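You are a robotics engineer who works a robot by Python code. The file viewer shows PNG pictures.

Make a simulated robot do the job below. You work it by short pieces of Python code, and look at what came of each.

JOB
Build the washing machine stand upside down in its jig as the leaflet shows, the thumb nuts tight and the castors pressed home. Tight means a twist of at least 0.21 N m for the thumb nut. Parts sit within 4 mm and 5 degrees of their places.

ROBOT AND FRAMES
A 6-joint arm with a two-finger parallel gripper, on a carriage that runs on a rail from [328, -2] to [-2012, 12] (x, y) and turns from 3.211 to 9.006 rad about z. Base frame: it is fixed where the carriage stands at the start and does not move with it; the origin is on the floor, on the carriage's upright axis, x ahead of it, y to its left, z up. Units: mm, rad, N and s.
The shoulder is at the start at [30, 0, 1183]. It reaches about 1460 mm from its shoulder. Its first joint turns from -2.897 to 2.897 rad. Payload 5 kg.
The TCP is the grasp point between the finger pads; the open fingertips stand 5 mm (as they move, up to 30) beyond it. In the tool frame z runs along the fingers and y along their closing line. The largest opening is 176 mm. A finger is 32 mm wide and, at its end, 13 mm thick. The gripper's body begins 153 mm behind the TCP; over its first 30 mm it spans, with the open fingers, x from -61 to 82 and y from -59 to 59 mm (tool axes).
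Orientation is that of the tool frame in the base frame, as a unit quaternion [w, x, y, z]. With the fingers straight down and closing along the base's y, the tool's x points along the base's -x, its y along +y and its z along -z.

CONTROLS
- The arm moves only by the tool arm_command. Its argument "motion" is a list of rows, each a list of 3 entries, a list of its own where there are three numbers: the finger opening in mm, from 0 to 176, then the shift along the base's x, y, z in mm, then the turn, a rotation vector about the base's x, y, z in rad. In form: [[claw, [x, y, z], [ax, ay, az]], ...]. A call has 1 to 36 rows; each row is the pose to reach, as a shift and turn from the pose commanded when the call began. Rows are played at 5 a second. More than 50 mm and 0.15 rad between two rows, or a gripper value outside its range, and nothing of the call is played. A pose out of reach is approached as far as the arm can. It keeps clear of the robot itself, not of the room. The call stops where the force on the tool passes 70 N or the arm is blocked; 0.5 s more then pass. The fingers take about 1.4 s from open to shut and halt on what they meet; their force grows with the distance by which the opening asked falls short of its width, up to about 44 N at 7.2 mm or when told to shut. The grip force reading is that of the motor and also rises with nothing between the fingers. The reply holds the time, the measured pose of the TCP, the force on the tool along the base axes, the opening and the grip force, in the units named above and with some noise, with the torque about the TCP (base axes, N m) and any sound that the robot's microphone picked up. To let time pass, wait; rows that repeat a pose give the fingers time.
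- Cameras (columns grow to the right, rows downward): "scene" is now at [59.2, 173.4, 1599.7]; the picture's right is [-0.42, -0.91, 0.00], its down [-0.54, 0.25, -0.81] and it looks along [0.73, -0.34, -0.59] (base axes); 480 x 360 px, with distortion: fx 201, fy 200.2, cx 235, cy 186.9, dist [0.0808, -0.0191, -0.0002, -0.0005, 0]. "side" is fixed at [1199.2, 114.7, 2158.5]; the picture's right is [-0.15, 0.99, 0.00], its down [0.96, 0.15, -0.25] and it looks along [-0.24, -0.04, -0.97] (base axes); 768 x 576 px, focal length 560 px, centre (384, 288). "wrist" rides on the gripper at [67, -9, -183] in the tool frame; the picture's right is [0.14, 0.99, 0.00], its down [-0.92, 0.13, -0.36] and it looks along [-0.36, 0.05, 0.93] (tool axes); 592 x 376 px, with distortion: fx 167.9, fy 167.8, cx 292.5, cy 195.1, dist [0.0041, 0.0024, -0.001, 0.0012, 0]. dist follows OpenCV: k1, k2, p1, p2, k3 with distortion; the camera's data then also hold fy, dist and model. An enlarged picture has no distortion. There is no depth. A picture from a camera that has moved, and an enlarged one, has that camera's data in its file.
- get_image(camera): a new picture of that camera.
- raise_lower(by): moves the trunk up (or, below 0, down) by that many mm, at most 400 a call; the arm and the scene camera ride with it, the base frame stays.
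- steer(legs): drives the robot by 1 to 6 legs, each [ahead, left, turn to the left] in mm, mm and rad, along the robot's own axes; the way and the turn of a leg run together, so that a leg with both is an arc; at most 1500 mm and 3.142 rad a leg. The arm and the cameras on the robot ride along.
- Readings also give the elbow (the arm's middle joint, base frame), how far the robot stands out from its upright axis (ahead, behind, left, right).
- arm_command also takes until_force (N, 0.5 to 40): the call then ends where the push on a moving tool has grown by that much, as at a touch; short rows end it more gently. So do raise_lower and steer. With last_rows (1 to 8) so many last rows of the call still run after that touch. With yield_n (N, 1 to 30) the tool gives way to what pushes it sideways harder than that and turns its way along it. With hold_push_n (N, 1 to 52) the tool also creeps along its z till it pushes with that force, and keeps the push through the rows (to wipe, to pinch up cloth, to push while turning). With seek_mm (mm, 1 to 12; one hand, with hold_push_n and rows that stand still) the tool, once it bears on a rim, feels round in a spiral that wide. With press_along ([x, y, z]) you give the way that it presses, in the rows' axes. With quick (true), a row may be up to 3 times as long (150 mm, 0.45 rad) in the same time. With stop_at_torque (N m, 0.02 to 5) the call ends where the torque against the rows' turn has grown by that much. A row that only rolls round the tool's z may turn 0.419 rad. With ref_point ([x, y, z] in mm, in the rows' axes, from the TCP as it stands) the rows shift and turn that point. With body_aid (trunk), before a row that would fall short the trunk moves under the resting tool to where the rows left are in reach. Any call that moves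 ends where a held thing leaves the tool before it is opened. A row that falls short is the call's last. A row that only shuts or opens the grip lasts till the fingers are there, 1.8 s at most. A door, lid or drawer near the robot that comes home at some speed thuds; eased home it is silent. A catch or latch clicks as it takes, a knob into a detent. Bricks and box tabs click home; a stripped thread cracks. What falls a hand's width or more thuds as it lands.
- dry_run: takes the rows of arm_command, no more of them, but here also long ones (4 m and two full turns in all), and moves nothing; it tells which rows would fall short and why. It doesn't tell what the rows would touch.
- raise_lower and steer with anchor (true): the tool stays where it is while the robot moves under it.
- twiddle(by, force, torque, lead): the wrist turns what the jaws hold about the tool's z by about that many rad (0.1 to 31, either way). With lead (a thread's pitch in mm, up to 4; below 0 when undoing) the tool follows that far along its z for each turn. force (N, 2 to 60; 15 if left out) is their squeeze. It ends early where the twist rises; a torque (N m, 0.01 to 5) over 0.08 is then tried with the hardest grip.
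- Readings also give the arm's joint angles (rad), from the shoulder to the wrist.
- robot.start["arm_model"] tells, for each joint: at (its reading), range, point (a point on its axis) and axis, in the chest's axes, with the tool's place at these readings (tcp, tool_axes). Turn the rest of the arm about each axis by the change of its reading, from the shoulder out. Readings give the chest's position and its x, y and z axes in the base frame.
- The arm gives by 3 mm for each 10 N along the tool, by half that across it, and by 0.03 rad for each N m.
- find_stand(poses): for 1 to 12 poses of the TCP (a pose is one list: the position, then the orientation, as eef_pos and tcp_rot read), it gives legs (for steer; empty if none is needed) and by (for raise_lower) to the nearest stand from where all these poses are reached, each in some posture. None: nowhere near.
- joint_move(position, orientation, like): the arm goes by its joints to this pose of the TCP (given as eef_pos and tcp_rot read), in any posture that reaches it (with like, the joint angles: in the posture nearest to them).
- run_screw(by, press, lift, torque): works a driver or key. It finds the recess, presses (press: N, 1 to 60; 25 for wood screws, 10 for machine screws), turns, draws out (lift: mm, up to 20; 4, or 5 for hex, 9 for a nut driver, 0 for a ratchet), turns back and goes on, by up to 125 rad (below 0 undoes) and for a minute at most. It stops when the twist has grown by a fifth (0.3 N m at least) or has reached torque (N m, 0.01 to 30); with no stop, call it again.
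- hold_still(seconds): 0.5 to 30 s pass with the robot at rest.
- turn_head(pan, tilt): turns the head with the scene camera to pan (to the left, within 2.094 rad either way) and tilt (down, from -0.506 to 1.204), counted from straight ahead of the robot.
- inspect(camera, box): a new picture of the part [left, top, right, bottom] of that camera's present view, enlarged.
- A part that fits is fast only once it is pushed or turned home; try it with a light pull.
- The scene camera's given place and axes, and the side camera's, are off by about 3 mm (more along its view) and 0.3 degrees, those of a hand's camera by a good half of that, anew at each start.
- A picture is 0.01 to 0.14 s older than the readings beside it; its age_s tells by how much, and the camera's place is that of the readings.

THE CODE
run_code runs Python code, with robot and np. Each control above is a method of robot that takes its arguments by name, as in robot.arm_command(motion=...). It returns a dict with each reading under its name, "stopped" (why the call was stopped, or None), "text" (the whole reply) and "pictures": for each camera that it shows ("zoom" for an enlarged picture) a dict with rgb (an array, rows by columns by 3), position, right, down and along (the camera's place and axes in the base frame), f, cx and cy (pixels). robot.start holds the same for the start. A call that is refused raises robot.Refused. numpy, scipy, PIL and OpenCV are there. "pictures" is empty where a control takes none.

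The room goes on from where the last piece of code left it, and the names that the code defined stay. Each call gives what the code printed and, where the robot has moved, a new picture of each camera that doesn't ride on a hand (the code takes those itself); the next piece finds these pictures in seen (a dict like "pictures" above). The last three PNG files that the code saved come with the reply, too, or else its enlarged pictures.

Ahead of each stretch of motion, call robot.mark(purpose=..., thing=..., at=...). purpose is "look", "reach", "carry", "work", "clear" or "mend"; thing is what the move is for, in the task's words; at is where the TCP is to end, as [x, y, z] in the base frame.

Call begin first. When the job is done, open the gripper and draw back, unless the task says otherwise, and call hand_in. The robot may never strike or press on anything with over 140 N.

Request:
begin()

```text
The code runs in /workdir/runs/start0.
clock: 0.0
eef_pos: [682.8, -343.1, 1145.3]
tcp_rot: [0.0, 0.001, 1.0, -0.001]
contact_force: [0.5, 1.3, -0.1]
wrist_torque: [0.01, 0.0, 0.02]
opening: 176.1
grip_force: 0.0
joint angles: [0.483, 0.483, 0.0, 1.765, 0.0, 0.894, -0.483]
elbow: [332.6, -159.6, 1738.8]
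trunk travel left (down, up): [-150.0, 200.0]
robot x, y, heading: [-4.7, -1.8, -0.001]
stands out: [752.0, 2243.0, 360.0, 463.0]
chest position: [0.6, -0.3, 1182.7]
chest axes: [[1.0, 0.0, 0.0], [0.0, 1.0, 0.0], [0.0, 0.0, 1.0]]
head pan, tilt: [-0.433, 0.635]
at 0 s; pictures: scene, side
```

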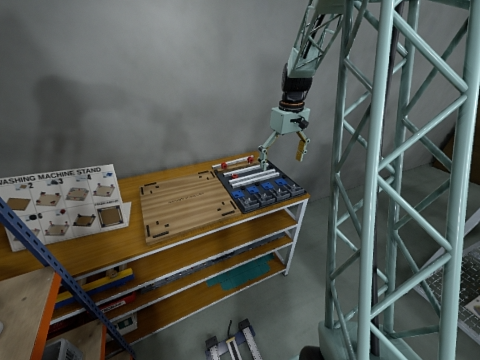

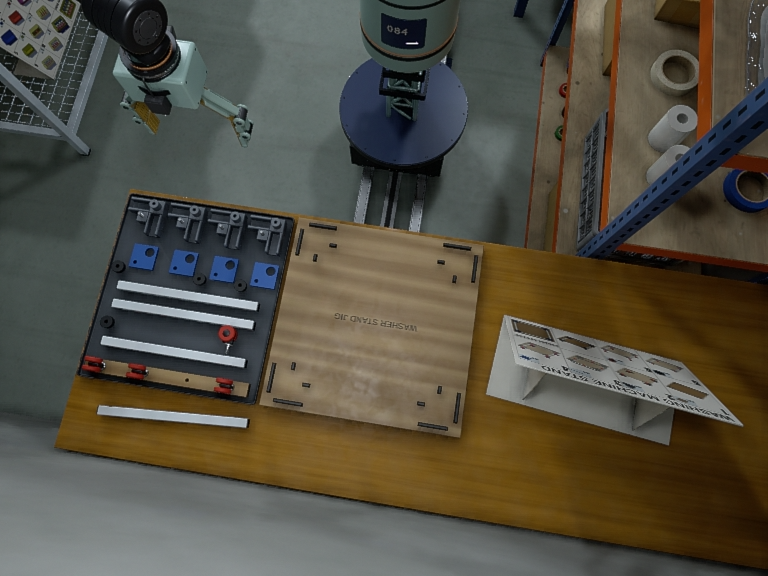

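```python
from PIL import Image
import json
print(robot.start.keys())
print({k:v for k,v in robot.start.items() if k not in('pictures','text')})
def save(p,name):
    Image.fromarray(p['rgb']).save(name)
r=robot.inspect(camera='scene',box=[0,155,140,260]); save(r['pictures']['zoom'],'a.png')
print(r['text'])
r=robot.inspect(camera='side',box=[490,300,750,450]); save(r['pictures']['zoom'],'b.png')
r=robot.inspect(camera='side',box=[60,180,310,440]); save(r['pictures']['zoom'],'c.png')
print({k:v for k,v in r['pictures']['zoom'].items() if k!='rgb'}, r['pictures']['zoom']['rgb'].shape)
```

```text
dict_keys(['stopped', 'text', 'clock', 'eef_pos', 'tcp_rot', 'contact_force', 'wrist_torque', 'opening', 'grip_force', 'joint angles', 'elbow', 'trunk travel left (down, up)', 'robot x, y, heading', 'stands out', 'chest position', 'chest axes', 'head pan, tilt', 'pictures', 'arm_model'])
{'stopped': None, 'clock': 0.0, 'eef_pos': [682.8, -343.1, 1145.3], 'tcp_rot': [0.0, 0.001, 1.0, -0.001], 'contact_force': [0.5, 1.3, -0.1], 'wrist_torque': [0.01, 0.0, 0.02], 'opening': 176.1, 'grip_force': 0.0, 'joint angles': [0.483, 0.483, 0.0, 1.765, 0.0, 0.894, -0.483], 'elbow': [332.6, -159.6, 1738.8], 'trunk travel left (down, up)': [-150.0, 200.0], 'robot x, y, heading': [-4.7, -1.8, -0.001], 'stands out': [752.0, 2243.0, 360.0, 463.0], 'chest position': [0.6, -0.3, 1182.7], 'chest axes': [[1.0, 0.0, 0.0], [0.0, 1.0, 0.0], [0.0, 0.0, 1.0]], 'head pan, tilt': [-0.433, 0.635], 'arm_model': {'at': [0.48381, 0.48328, 0.0, 1.7647, 0.0, 0.89361, -0.48381], 'range': [[-2.86234, 2.86234], [-1.46608, 2.05949], [0.0, 0.0], [0.03491, 2.56563], [-2.86234, 2.86234], [-2.00713, 2.00713], [-3.00197, 3.00197]], 'point': [[30.0, 0.0, -178.0], [30.0, 0.0, 0.0], [110.2, -42.1, 172.6], [332.5, -158.9, 554.3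], [461.3, -226.6, 495.0], [682.0, -342.5, 294.6], [682.0, -342.5, 224.6]], 'axis': [[0.0, 0.0, -1.0], [0.4651, 0.8853, 0.0], [0.0, 0.0, 0.0], [0.4651, 0.8853, 0.0], [0.6899, -0.3624, -0.6266], [0.4651, 0.8853, 0.0], [0.0, 0.0, -1.0]], 'slides': [False, False, False, False, False, False, False], 'tcp': [682.0, -342.6, -38.4], 'tool_axes': [[-1.0, -0.0001, 0.0], [-0.0001, 1.0, 0.0], [0.0, 0.0, -1.0]]}}
3.48 times; it has an f, cx and cy of its own
{'position': array([1199.2,  114.7, 2158.5]), 'right': array([-0.1522,  0.9883,  0.    ]), 'down': array([ 0.9578,  0.1475, -0.2466]), 'along': array([-0.2437, -0.0375, -0.9691]), 'f': 1239.5, 'cx': 824.9, 'cy': 239.3, 'age_s': 0.092} (576, 768, 3)
at 0 s; pictures: a.png, b.png, c.png
```

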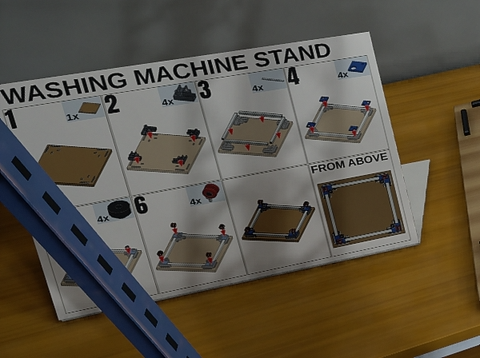

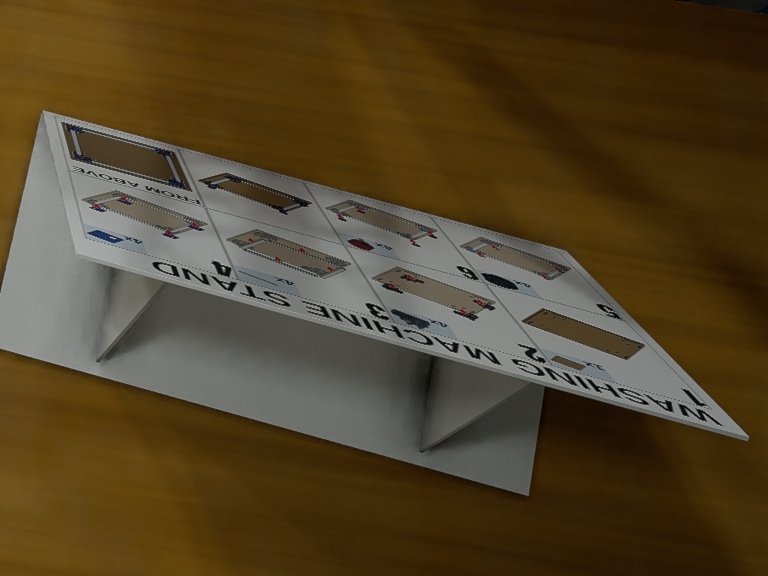

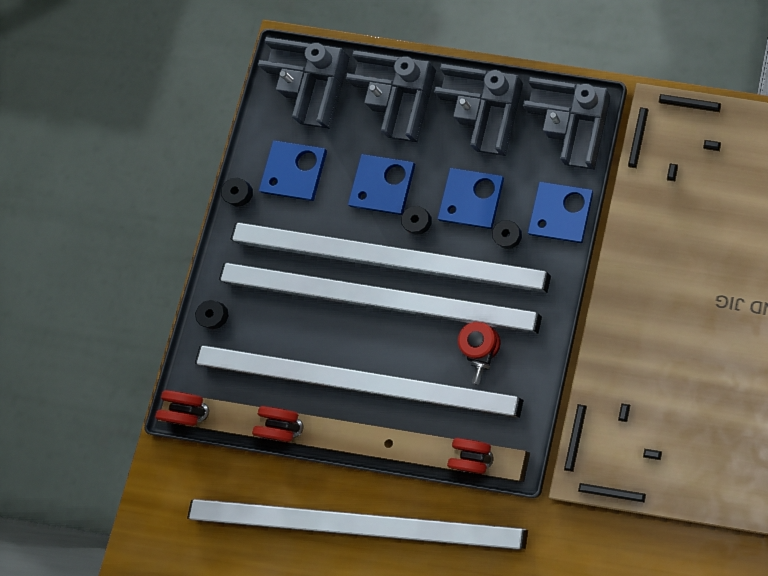

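```python
def zoom(cam,box,name=None,scale=1):
    r=robot.inspect(camera=cam,box=box); p=r['pictures']['zoom']
    if name:
        im=Image.fromarray(p['rgb'])
        if scale!=1: im=im.resize((int(im.width*scale),int(im.height*scale)),Image.LANCZOS)
        im.save(name)
    return p
zoom('scene',[0,170,70,222],'a.png',2.5)
zoom('scene',[55,162,125,214],'b.png',2.5)
zoom('scene',[55,195,125,247],'c.png',2.5)
```

```text
at 0 s; pictures: a.png, b.png, c.png
```

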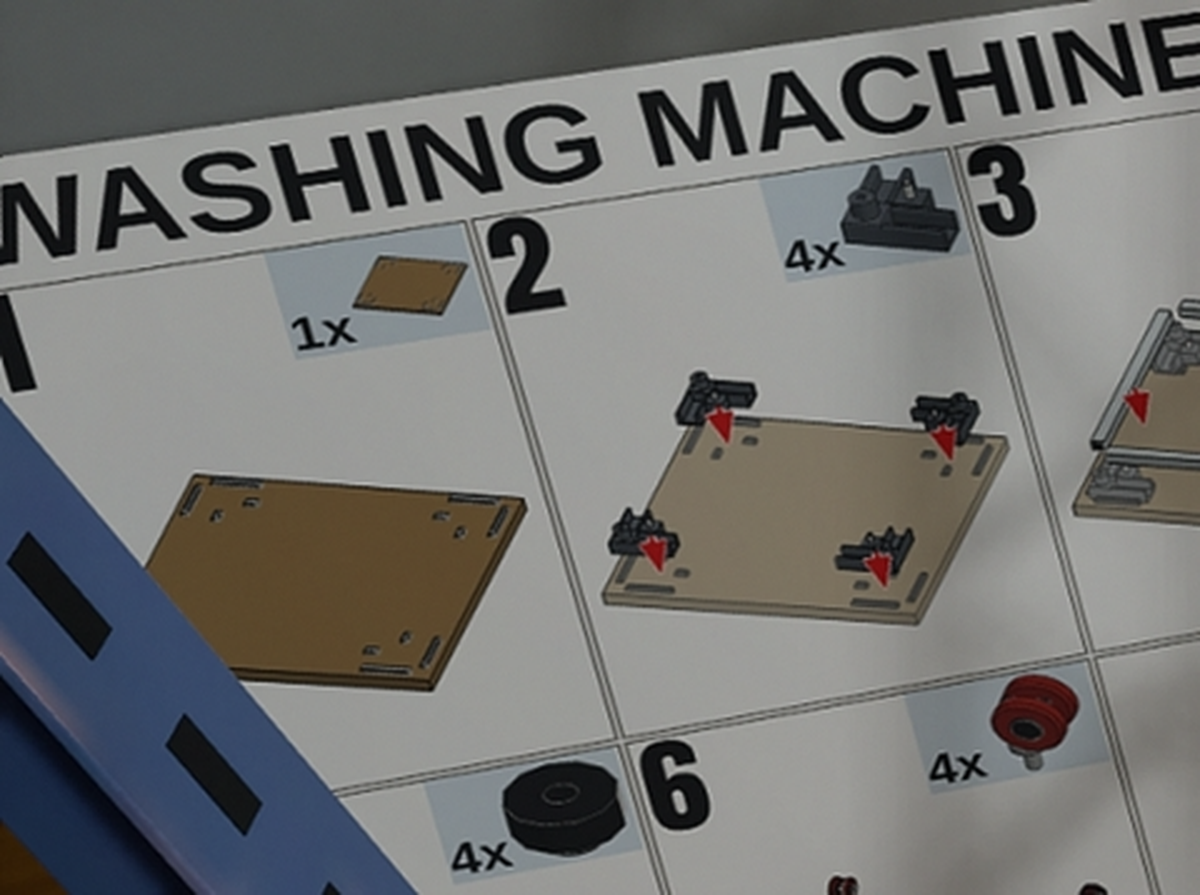

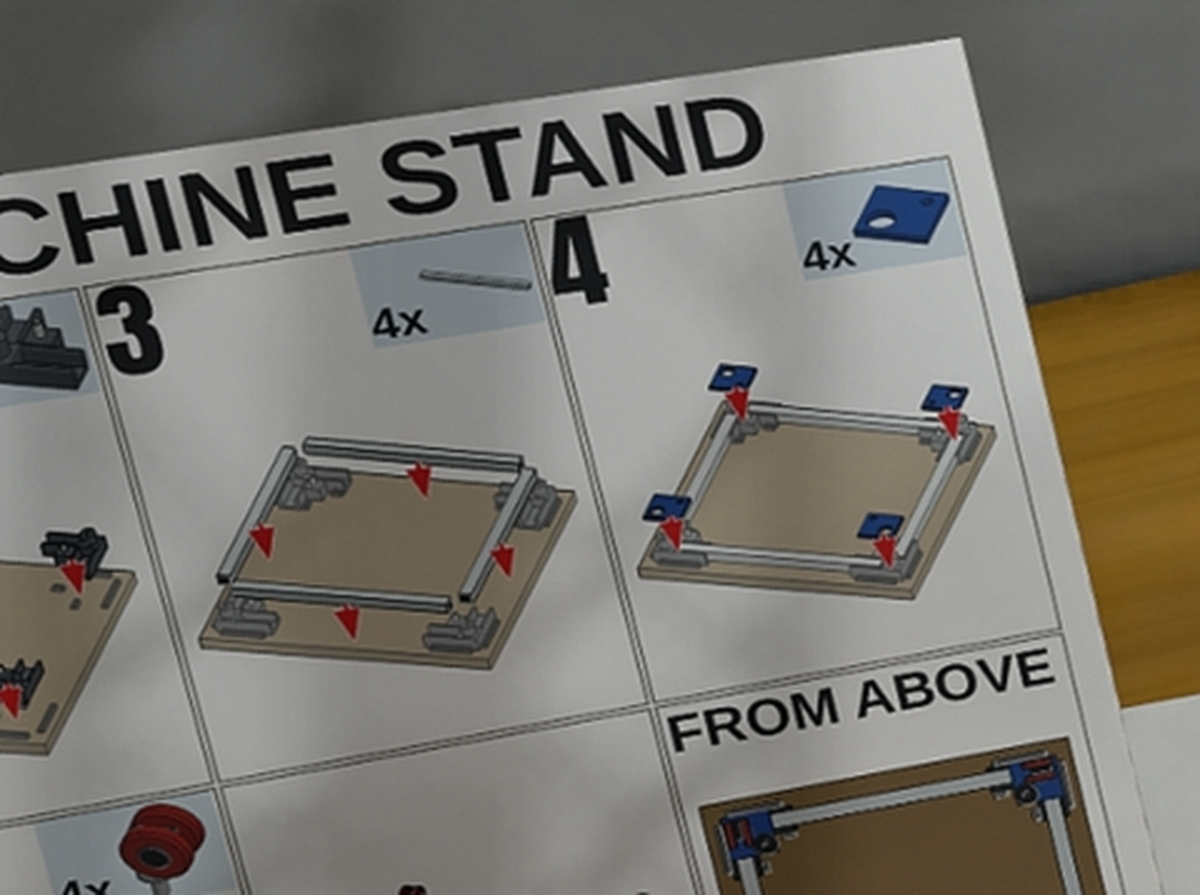

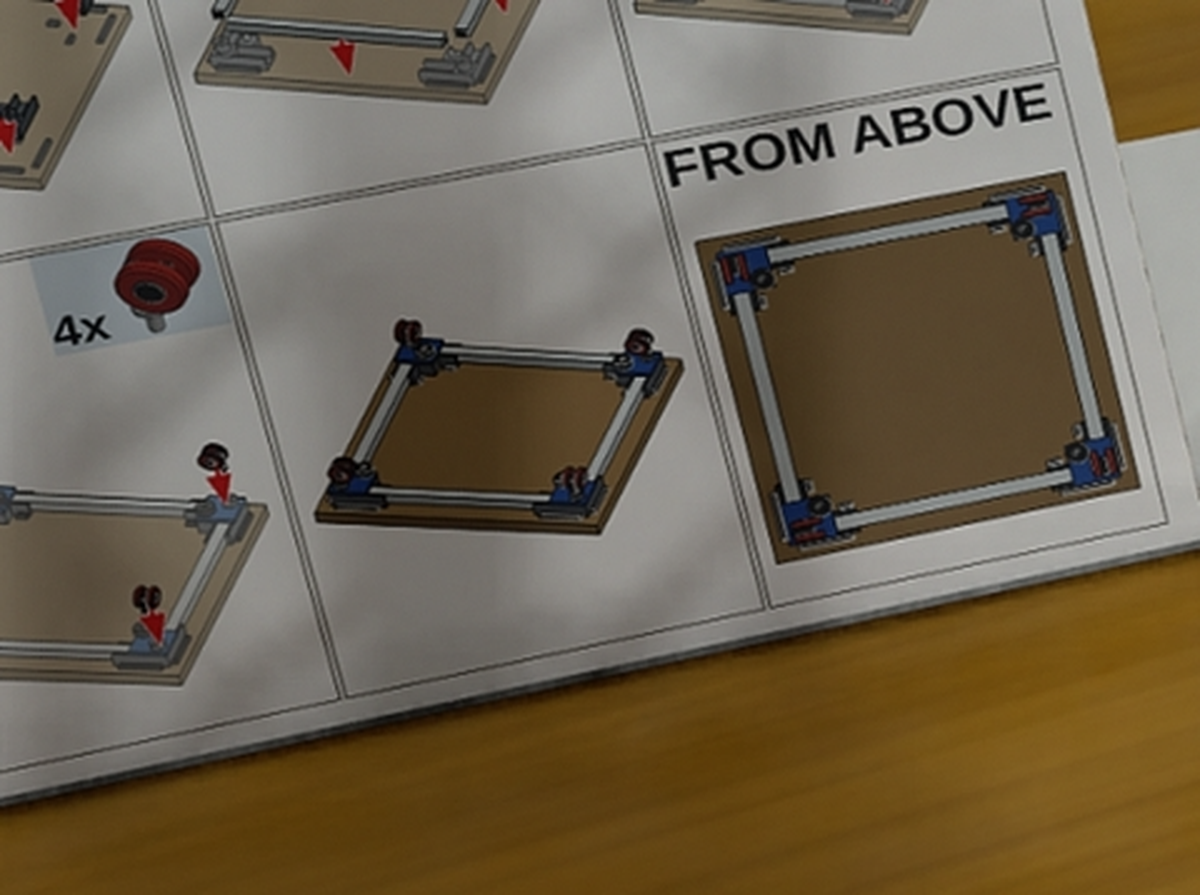

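```python
zoom('side',[120,190,216,280],'a.png',1.5)
zoom('side',[205,200,301,295],'b.png',1.5)
zoom('side',[170,315,270,405],'c.png',1.5)
```

```text
at 0 s; pictures: a.png, b.png, c.png
```

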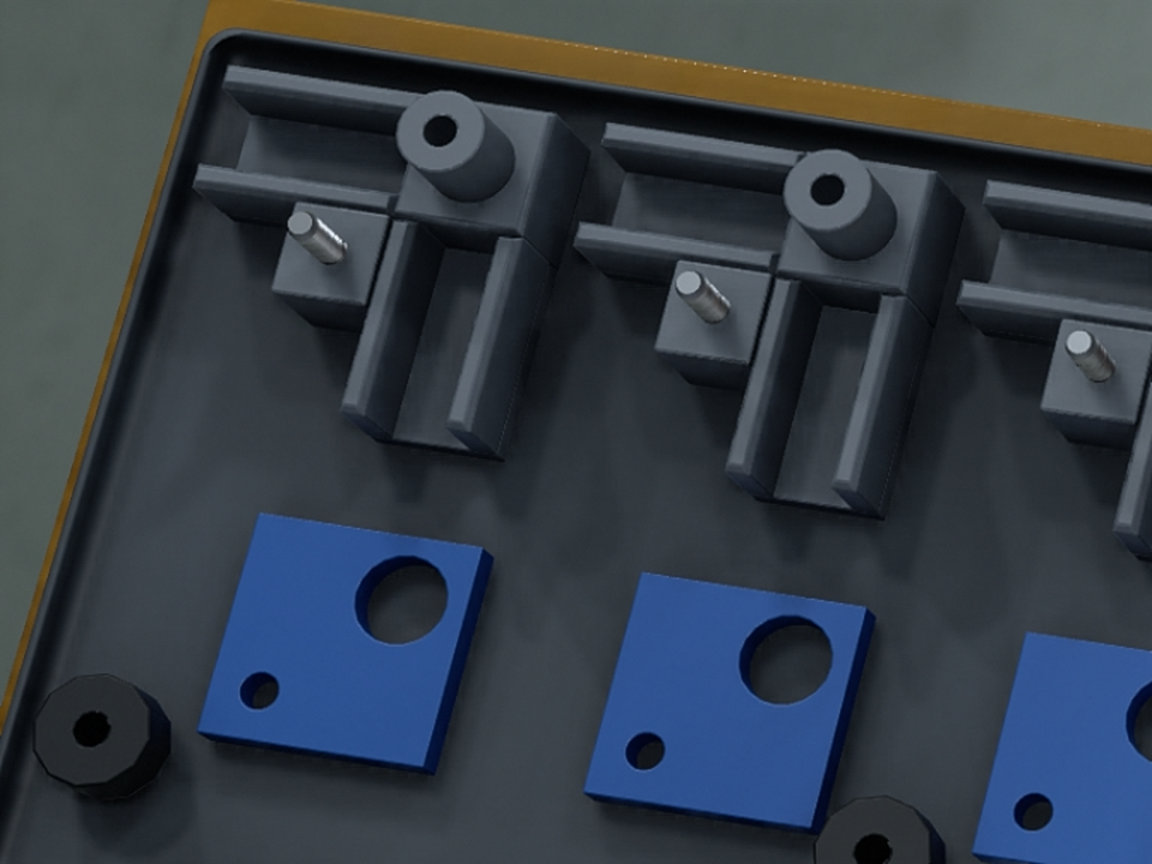

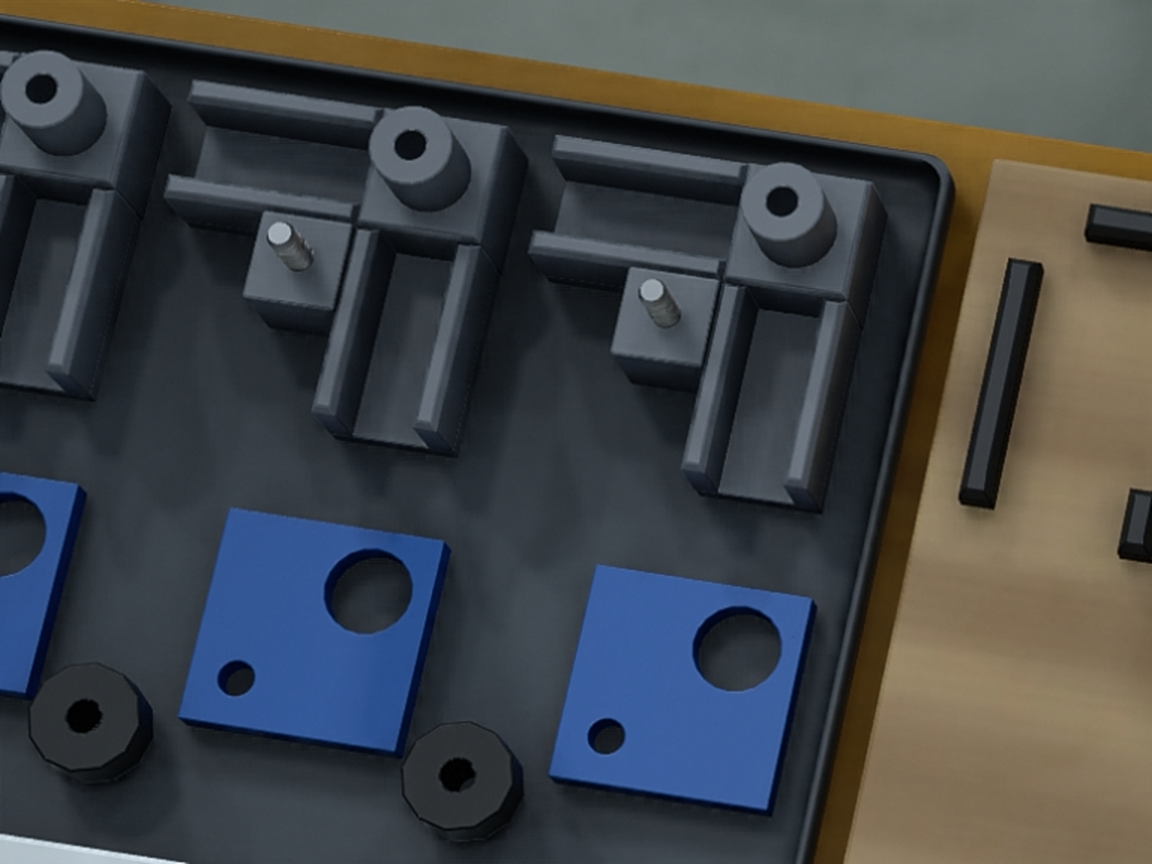

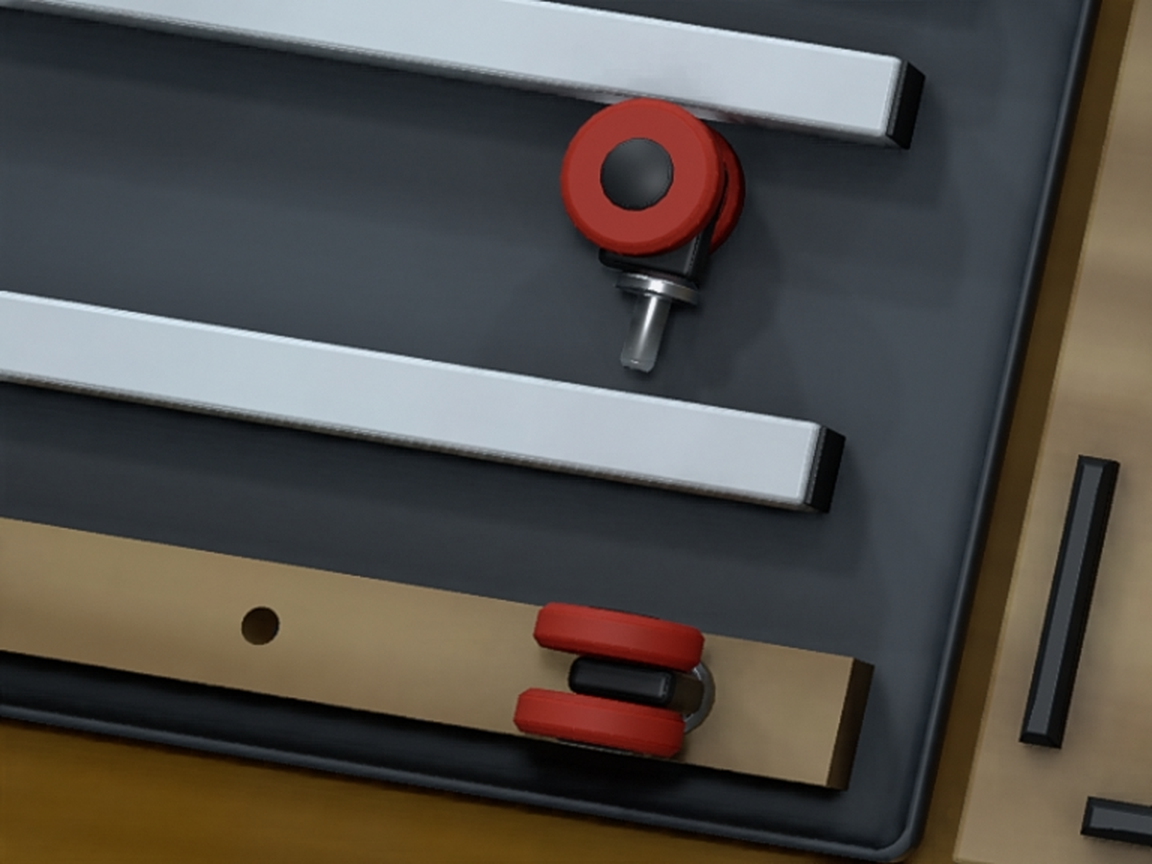

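```python
S={}
S['s1']=zoom('scene',[225,165,310,225],'a.png',2.5)
S['s2']=zoom('scene',[205,145,275,195],'b.png',2.5)
S['s3']=zoom('scene',[130,165,245,250],'c.png',2.5)
for k,p in S.items(): print(k,{a:b for a,b in p.items() if a!='rgb'},p['rgb'].shape)
for k,p in robot.start['pictures'].items(): print(k,{a:b for a,b in p.items() if a!='rgb'},p['rgb'].shape)
```

```text
s1 {'position': array([  59.2,  173.4, 1599.7]), 'right': array([-0.4189, -0.908 ,  0.    ]), 'down': array([-0.5386,  0.2485, -0.805 ]), 'along': array([ 0.731 , -0.3373, -0.5932]), 'f': 1144.9, 'cx': 56.9, 'cy': 133.0, 'age_s': 0.084} (358, 480, 3)
s2 {'position': array([  59.2,  173.4, 1599.7]), 'right': array([-0.4189, -0.908 ,  0.    ]), 'down': array([-0.5386,  0.2485, -0.805 ]), 'along': array([ 0.731 , -0.3373, -0.5932]), 'f': 1381.2, 'cx': 205.7, 'cy': 295.3, 'age_s': 0.084} (358, 480, 3)
s3 {'position': array([  59.2,  173.4, 1599.7]), 'right': array([-0.4189, -0.908 ,  0.    ]), 'down': array([-0.5386,  0.2485, -0.805 ]), 'along': array([ 0.731 , -0.3373, -0.5932]), 'f': 849.2, 'cx': 435.8, 'cy': 92.6, 'age_s': 0.084} (358, 480, 3)
scene {'position': array([  59.2,  173.4, 1599.7]), 'right': array([-0.4189, -0.908 ,  0.    ]), 'down': array([-0.5386,  0.2485, -0.805 ]), 'along': array([ 0.731 , -0.3373, -0.5932]), 'f': 201.0, 'cx': 235.0, 'cy': 186.9, 'fy': 200.2, 'dist': array([ 0.0808, -0.0191, -0.0002, -0.0005,  0.    ]), 'model': 'radial', 'age_s': 0.084} (360, 480, 3)
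wrist {'position': array([ 615.1, -351.9, 1327.7]), 'right': array([-0.1378,  0.9905,  0.    ]), 'down': array([0.9234, 0.1285, 0.3618]), 'along': array([ 0.3583,  0.0499, -0.9322]), 'f': 167.9, 'cx': 292.5, 'cy': 195.1, 'fy': 167.8, 'dist': array([ 0.0041,  0.0024, -0.001 ,  0.0012,  0.    ]), 'model': 'radial', 'age_s': 0.071} (376, 592, 3)
side {'position': array([1199.2,  114.7, 2158.5]), 'right': array([-0.1522,  0.9883,  0.    ]), 'down': array([ 0.9578,  0.1475, -0.2466]), 'along': array([-0.2437, -0.0375, -0.9691]), 'f': 559.5, 'cx': 384.0, 'cy': 288.0, 'age_s': 0.092} (576, 768, 3)
at 0 s; pictures: a.png, b.png, c.png
```

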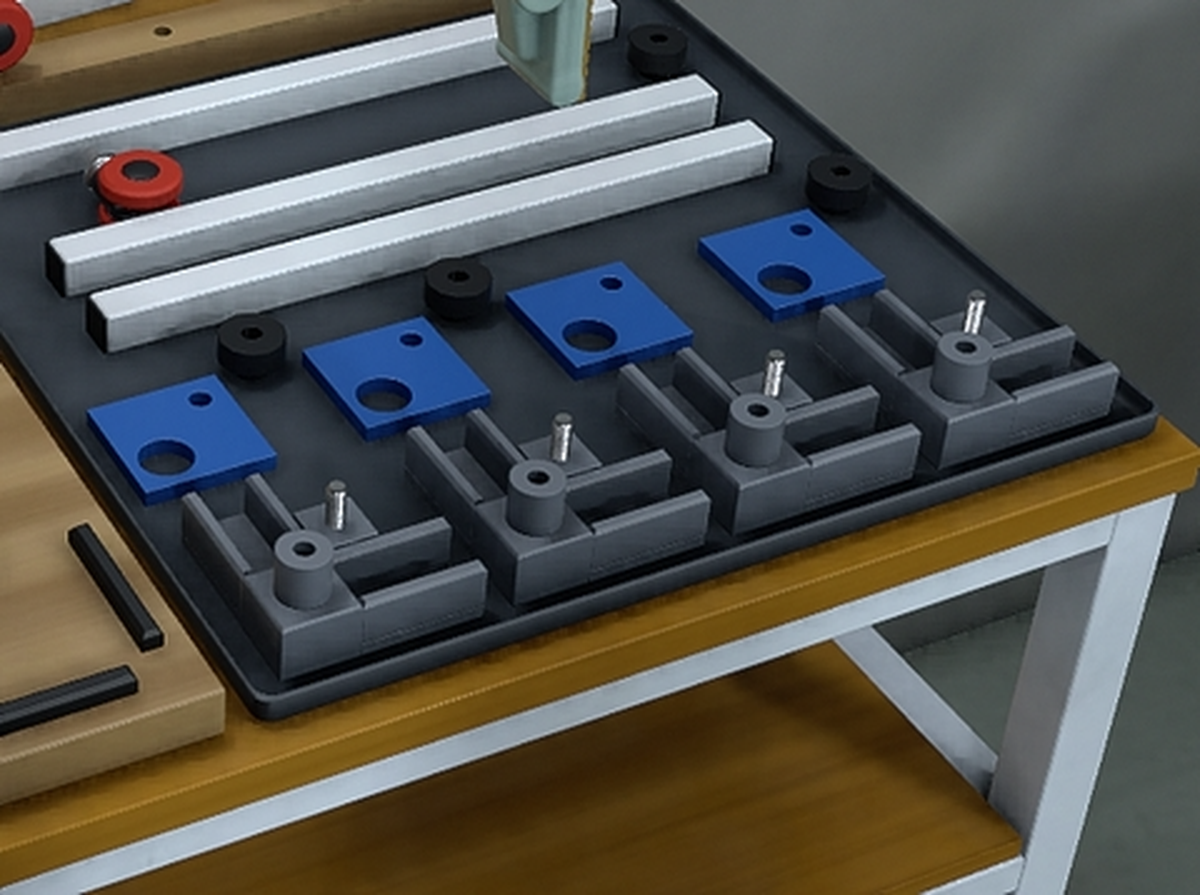

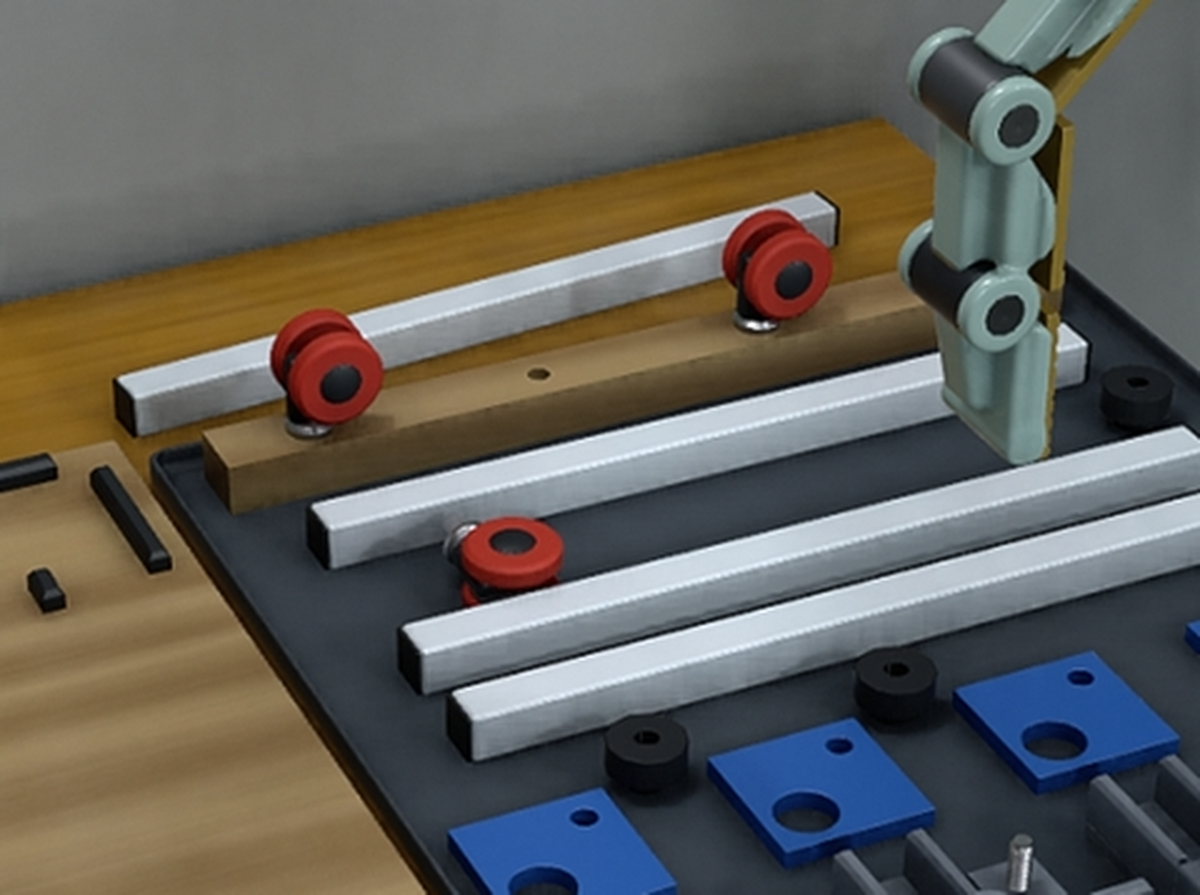

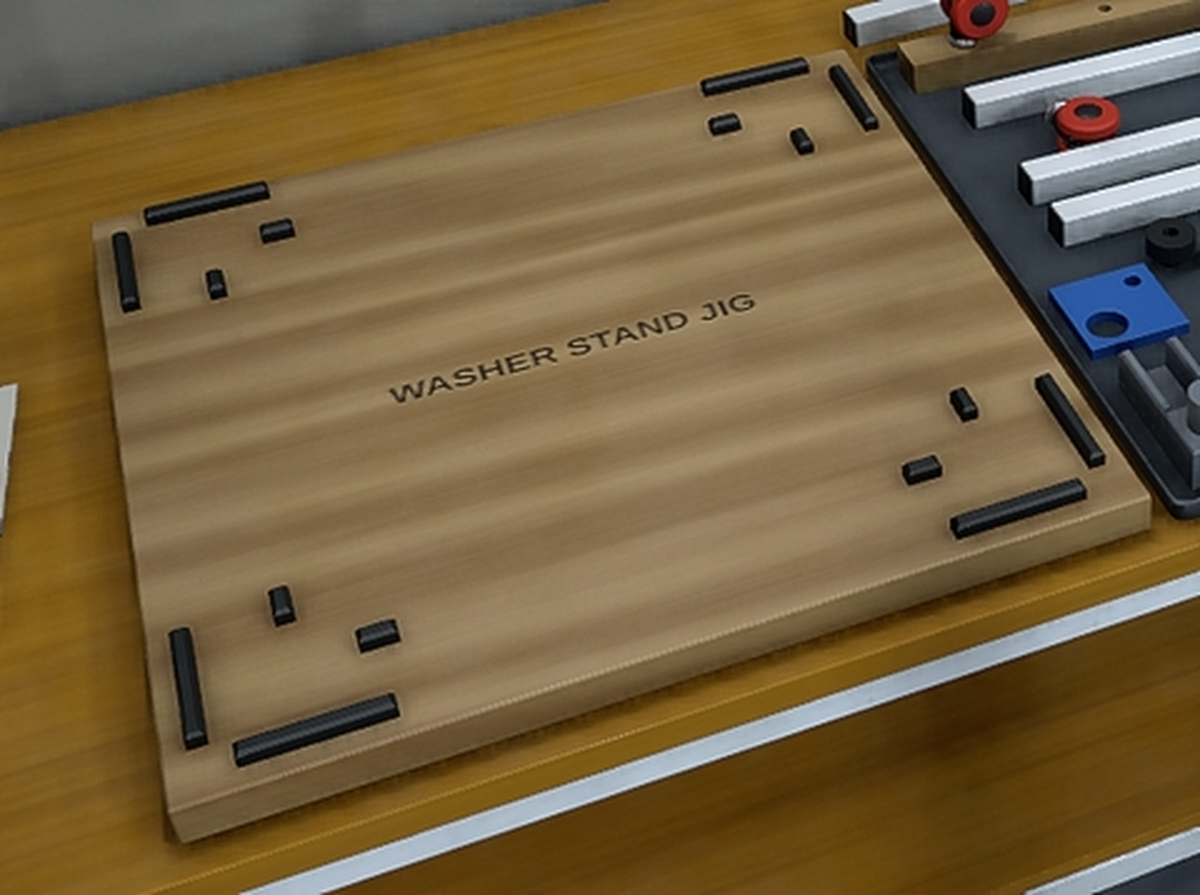

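```python
r=robot.get_image(camera='wrist'); p=r['pictures']['wrist']; W0=p
Image.fromarray(p['rgb']).resize((1184,752),Image.LANCZOS).save('a.png')
print({a:b for a,b in p.items() if a!='rgb'})
print(r['text'])
```

```text
{'position': array([ 615.1, -351.9, 1327.7]), 'right': array([-0.1378,  0.9905,  0.    ]), 'down': array([0.9234, 0.1285, 0.3618]), 'along': array([ 0.3583,  0.0499, -0.9322]), 'f': 167.9, 'cx': 292.5, 'cy': 195.1, 'fy': 167.8, 'dist': array([ 0.0041,  0.0024, -0.001 ,  0.0012,  0.    ]), 'model': 'radial', 'age_s': 0.071}
taken
at 0 s; pictures: a.png
```

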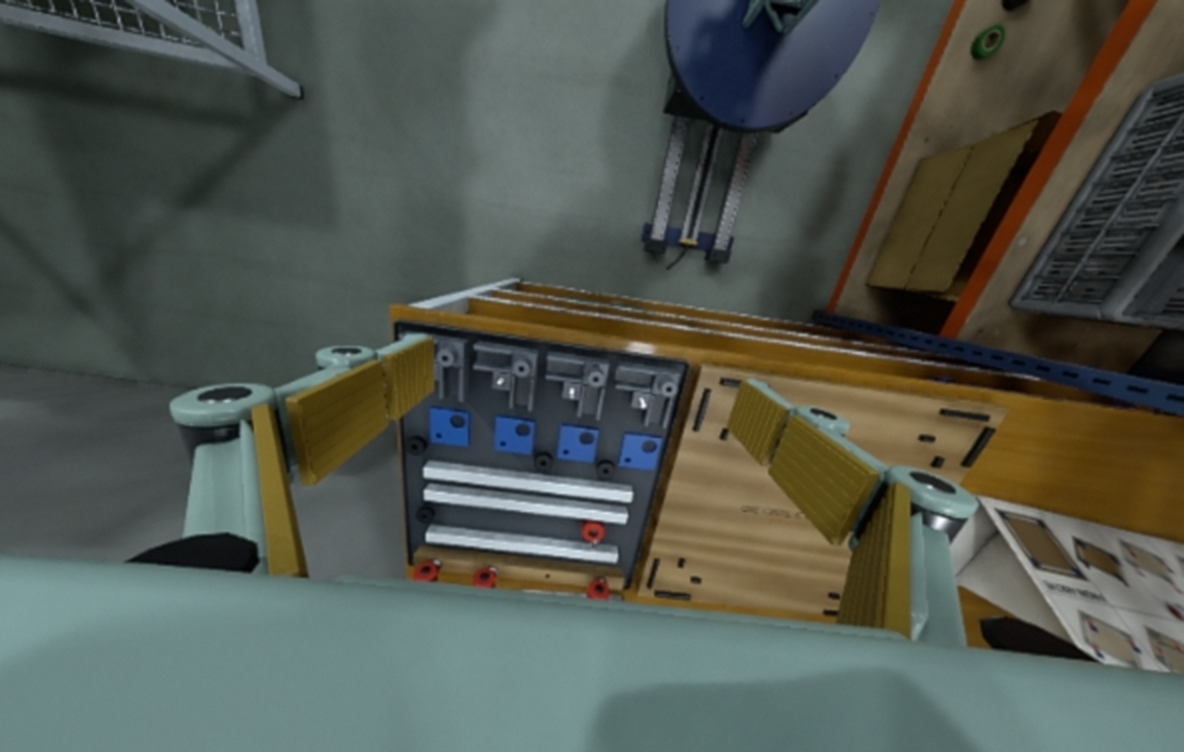

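```python
import cv2
from scipy.spatial.transform import Rotation as Rot
from scipy.optimize import least_squares
np.set_printoptions(precision=2,suppress=True,linewidth=150)
def camR(p):
    R=np.array([p['right'],p['down'],p['along']],float)
    U,_,Vt=np.linalg.svd(R); return U@Vt
def ray(p,u,v,s=1):
    u=(u+0.5)/s-0.5; v=(v+0.5)/s-0.5
    d=np.array([(u-p['cx'])/p['f'],(v-p['cy'])/p.get('fy',p['f']),1.0])
    if 'dist' in p:
        K=np.array([[p['f'],0,p['cx']],[0,p['fy'],p['cy']],[0,0,1]])
        q=cv2.undistortPoints(np.array([[[u,v]]],float),K,np.array(p['dist']))[0,0]; d=np.array([q[0],q[1],1])
    d=camR(p).T@d
    return np.array(p['position'],float),d/np.linalg.norm(d)
def onz(p,u,v,z,s=1):
    o,d=ray(p,u,v,s); return o+d*(z-o[2])/d[2]
def proj(p,X,s=1):
    X=np.atleast_2d(np.array(X,float)); c=(X-p['position'])@camR(p).T
    x=c[:,0]/c[:,2]; y=c[:,1]/c[:,2]
    if 'dist' in p:
        k1,k2,p1,p2,k3=p['dist']; r2=x*x+y*y; f=1+k1*r2+k2*r2*r2
        x,y=x*f+2*p1*x*y+p2*(r2+2*x*x), y*f+p1*(r2+2*y*y)+2*p2*x*y
    uv=np.stack([x*p['f']+p['cx'],y*p.get('fy',p['f'])+p['cy']],1)
    return (uv+0.5)*s-0.5
def tri(*rays):
    A=np.zeros((3,3));b=np.zeros(3)
    for o,d in rays:
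        M=np.eye(3)-np.outer(d,d);A+=M;b+=M@o
    X=np.linalg.solve(A,b)
    return X,[round(float(np.linalg.norm(np.cross(X-o,d))),1) for o,d in rays]
S['d1']=zoom('side',[120,190,216,280]); S['d2']=zoom('side',[205,200,301,295]); S['d3']=zoom('side',[170,315,270,405])
for nm,(k,a,b),(k2,c,d) in [
 ('boss4',('d2',781,201),('s1',303,549)),('boss3',('d2',409,144),('s1',537,478)),('boss2',('d1',826,188),('s1',757,410)),('boss1',('d1',439,130),('s1',965,347)),
 ('stud4',('d2',651,290),('s1',336,485)),('stud3',('d2',279,234),('s1',562,418)),('stud2',('d1',688,283),('s1',775,354)),('stud1',('d1',300,223),('s1',976,294)),
 ('c4 top corner',('d2',872,181),('s1',282,631)),('c4 bot corner',('d2',887,213),('s1',280,680)),
 ('pl4 big',('d2',737,648),('s1',166,456)),('pl4 small',('d2',606,736),('s1',200,399)),
 ('pl3 big',('d2',368,591),('s1',380,394)),('pl3 small',('d2',236,678),('s1',411,340)),
 ('nut',('d2',456,775),('s1',249,333)),('nut',('d2',83,716),('s1',458,276)),('nut',('d1',91,729),('s1',840,171)),
 ('jig corner',('d2',994,160),('s1',224,692)),
 ('lying hub',('d3',636,174),('s1',140,170)),('rack hole',('d3',260,625),('s1',162,31)),
 ]:
    print(nm,*tri(ray(S[k],a,b,1.5),ray(S[k2],c,d,2.5)))
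S['w1']=zoom('wrist',[200,150,360,250],'a.png',2)
S['w2']=zoom('wrist',[200,220,360,310],'b.png',2)
```

```text
boss4 [ 763.8  -214.88  908.74] [1.8, 1.8]
boss3 [ 762.97 -314.45  908.91] [1.9, 1.9]
boss2 [ 762.23 -413.73  909.63] [2.1, 2.1]
boss1 [ 761.54 -513.25  909.58] [2.4, 2.4]
stud4 [ 792.7  -243.83  907.64] [1.9, 1.9]
stud3 [ 792.1  -343.26  907.58] [2.1, 2.1]
stud2 [ 791.39 -442.52  908.07] [2.3, 2.3]
stud1 [ 790.58 -541.67  908.46] [2.4, 2.4]
c4 top corner [ 747.24 -197.96  887.99] [2.2, 2.2]
c4 bot corner [ 747.08 -197.97  863.67] [2.1, 2.1]
pl4 big [ 875.47 -211.3   872.18] [2.1, 2.1]
pl4 small [ 904.09 -240.4   871.82] [2.0, 2.0]
pl3 big [ 875.07 -310.    872.44] [1.6, 1.6]
pl3 small [ 903.3  -339.84  871.86] [2.2, 2.2]
nut [ 923.04 -272.87  883.42] [1.5, 1.5]
nut [ 922.01 -372.72  883.53] [2.2, 2.2]
nut [ 920.44 -571.3   883.97] [2.7, 2.7]
jig corner [ 733.98 -168.26  880.8 ] [1.9, 1.9]
lying hub [1040.8  -276.13  894.54] [1.8, 1.8]
rack hole [1157.85 -341.71  888.17] [2.0, 2.0]
at 0 s; pictures: a.png, b.png
```

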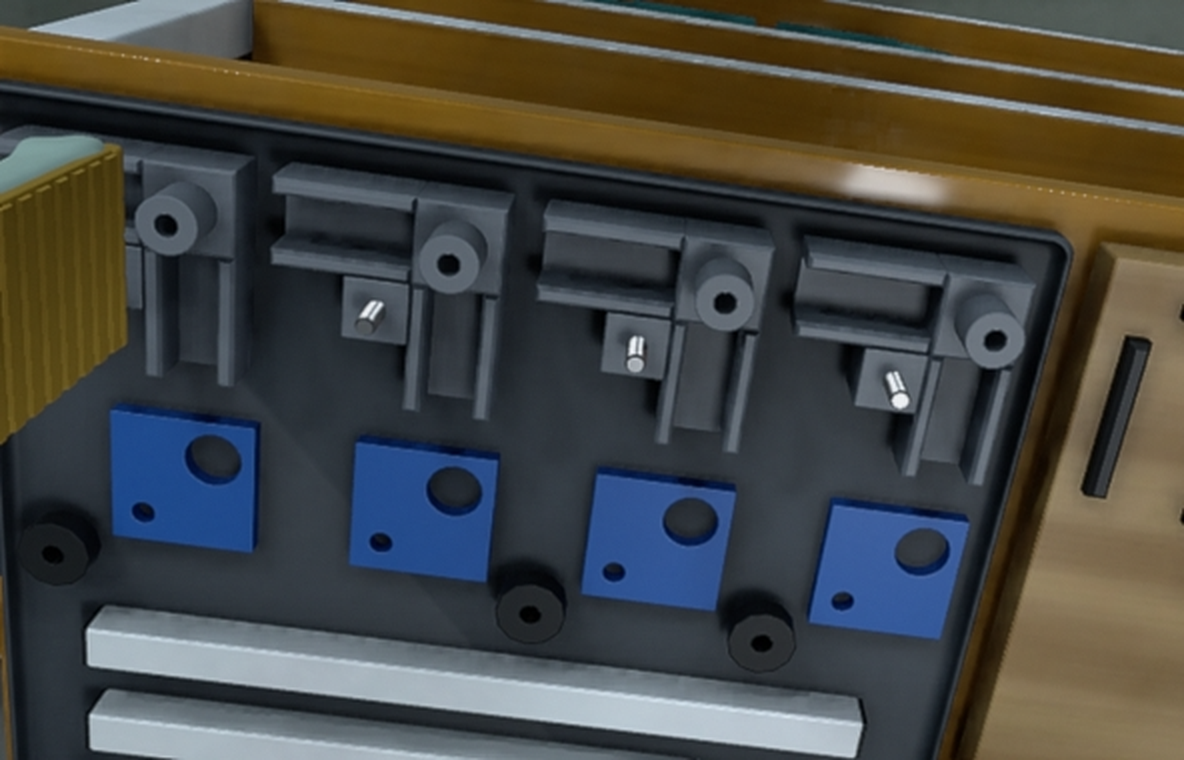

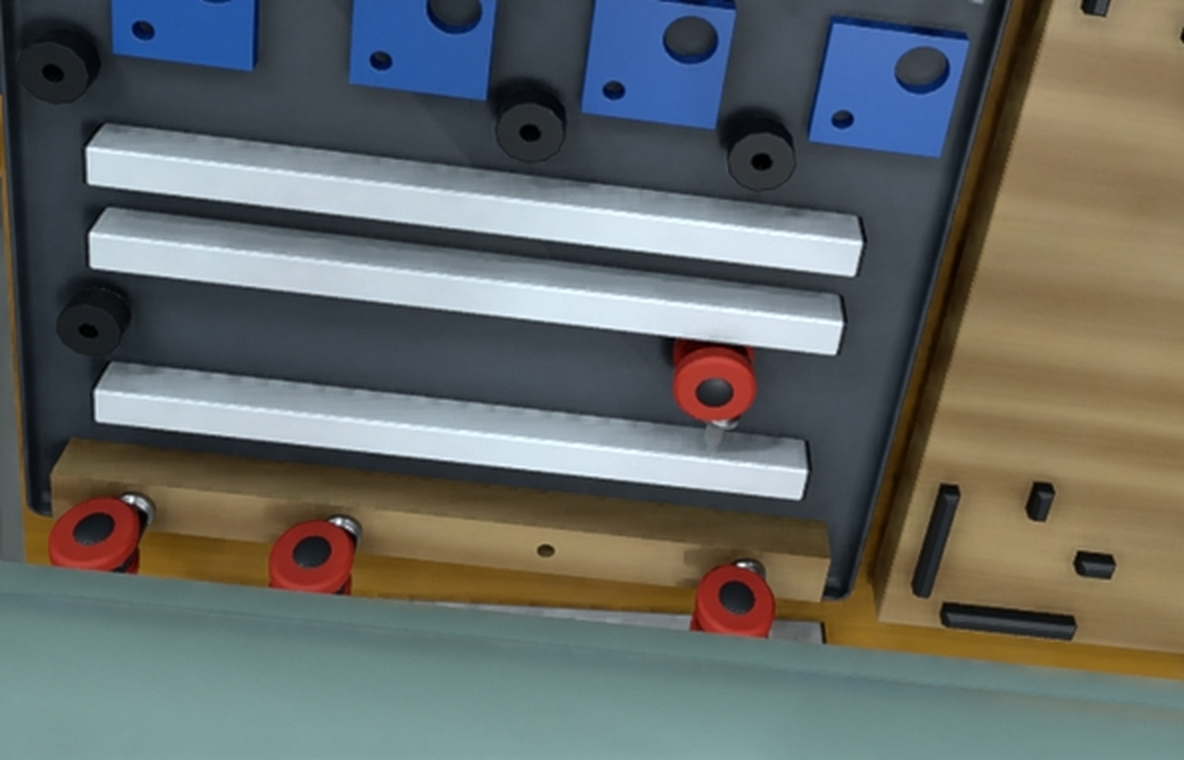

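```python
import time
from scipy.ndimage import map_coordinates, gaussian_filter
FULL={'side':(768,576),'scene':(480,360),'wrist':(592,376)}
def look(cam,X,mag=6,base=None):
    # enlarged picture centred on world point X
    if base is None: base=robot.get_image(camera=cam)['pictures'][cam]
    u,v=proj(base,X)[0]; W,H=FULL[cam]; w,h=W/mag/2,H/mag/2
    u=min(max(u,w),W-w); v=min(max(v,h),H-h)
    p=zoom(cam,[int(round(u-w)),int(round(v-h)),int(round(u+w)),int(round(v+h))]); p['cam']=cam
    return p
def ortho(p,z,x0,x1,y0,y1,res=8,grid=10,gain=1.0):
    xs=np.arange(x0,x1,1/res); ys=np.arange(y0,y1,1/res)
    X,Y=np.meshgrid(xs,ys,indexing='ij')
    uv=proj(p,np.stack([X.ravel(),Y.ravel(),np.full(X.size,z)],1)).astype(np.float32)
    im=cv2.remap(p['rgb'],uv[:,0].reshape(X.shape),uv[:,1].reshape(X.shape),cv2.INTER_CUBIC)
    im=np.clip(im.astype(float)*gain,0,255).astype(np.uint8).copy()
    if grid:
        for x in np.arange(np.ceil(x0/grid)*grid,x1,grid):
            r=int(round((x-x0)*res)); cv2.line(im,(0,r),(12,r),(255,255,0),1); cv2.putText(im,str(int(x)),(14,r+4),0,0.4,(255,255,0),1)
            for y in np.arange(np.ceil(y0/grid)*grid,y1,grid):
                c=int(round((y-y0)*res)); cv2.circle(im,(c,r),1,(255,255,0),-1)
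        for y in np.arange(np.ceil(y0/grid)*grid,y1,grid):
            c=int(round((y-y0)*res)); cv2.line(im,(c,0),(c,12),(255,255,0),1); cv2.putText(im,str(int(y)),(c-16,24),0,0.4,(255,255,0),1)
    return im
def sv(im,name,scale=1):
    im=Image.fromarray(im)
    if scale!=1: im=im.resize((int(im.width*scale),int(im.height*scale)),Image.LANCZOS)
    im.save(name)
t=time.time()
B={c:robot.start['pictures'][c] for c in FULL}
pa=look('side',[790,-240,888],base=B['side']); pb=look('wrist',[790,-240,888],base=B['wrist']); pc=look('scene',[790,-240,888],base=B['scene'])
print(time.time()-t)
sv(ortho(pa,888,735,845,-295,-185,gain=1.8),'a.png'); sv(ortho(pb,888,735,845,-295,-185,gain=1.8),'b.png')
sv(np.clip(pc['rgb']*1.6,0,255).astype(np.uint8),'c.png',2.5)
```

```text
1.418738603591919
at 0 s; pictures: a.png, b.png, c.png
```

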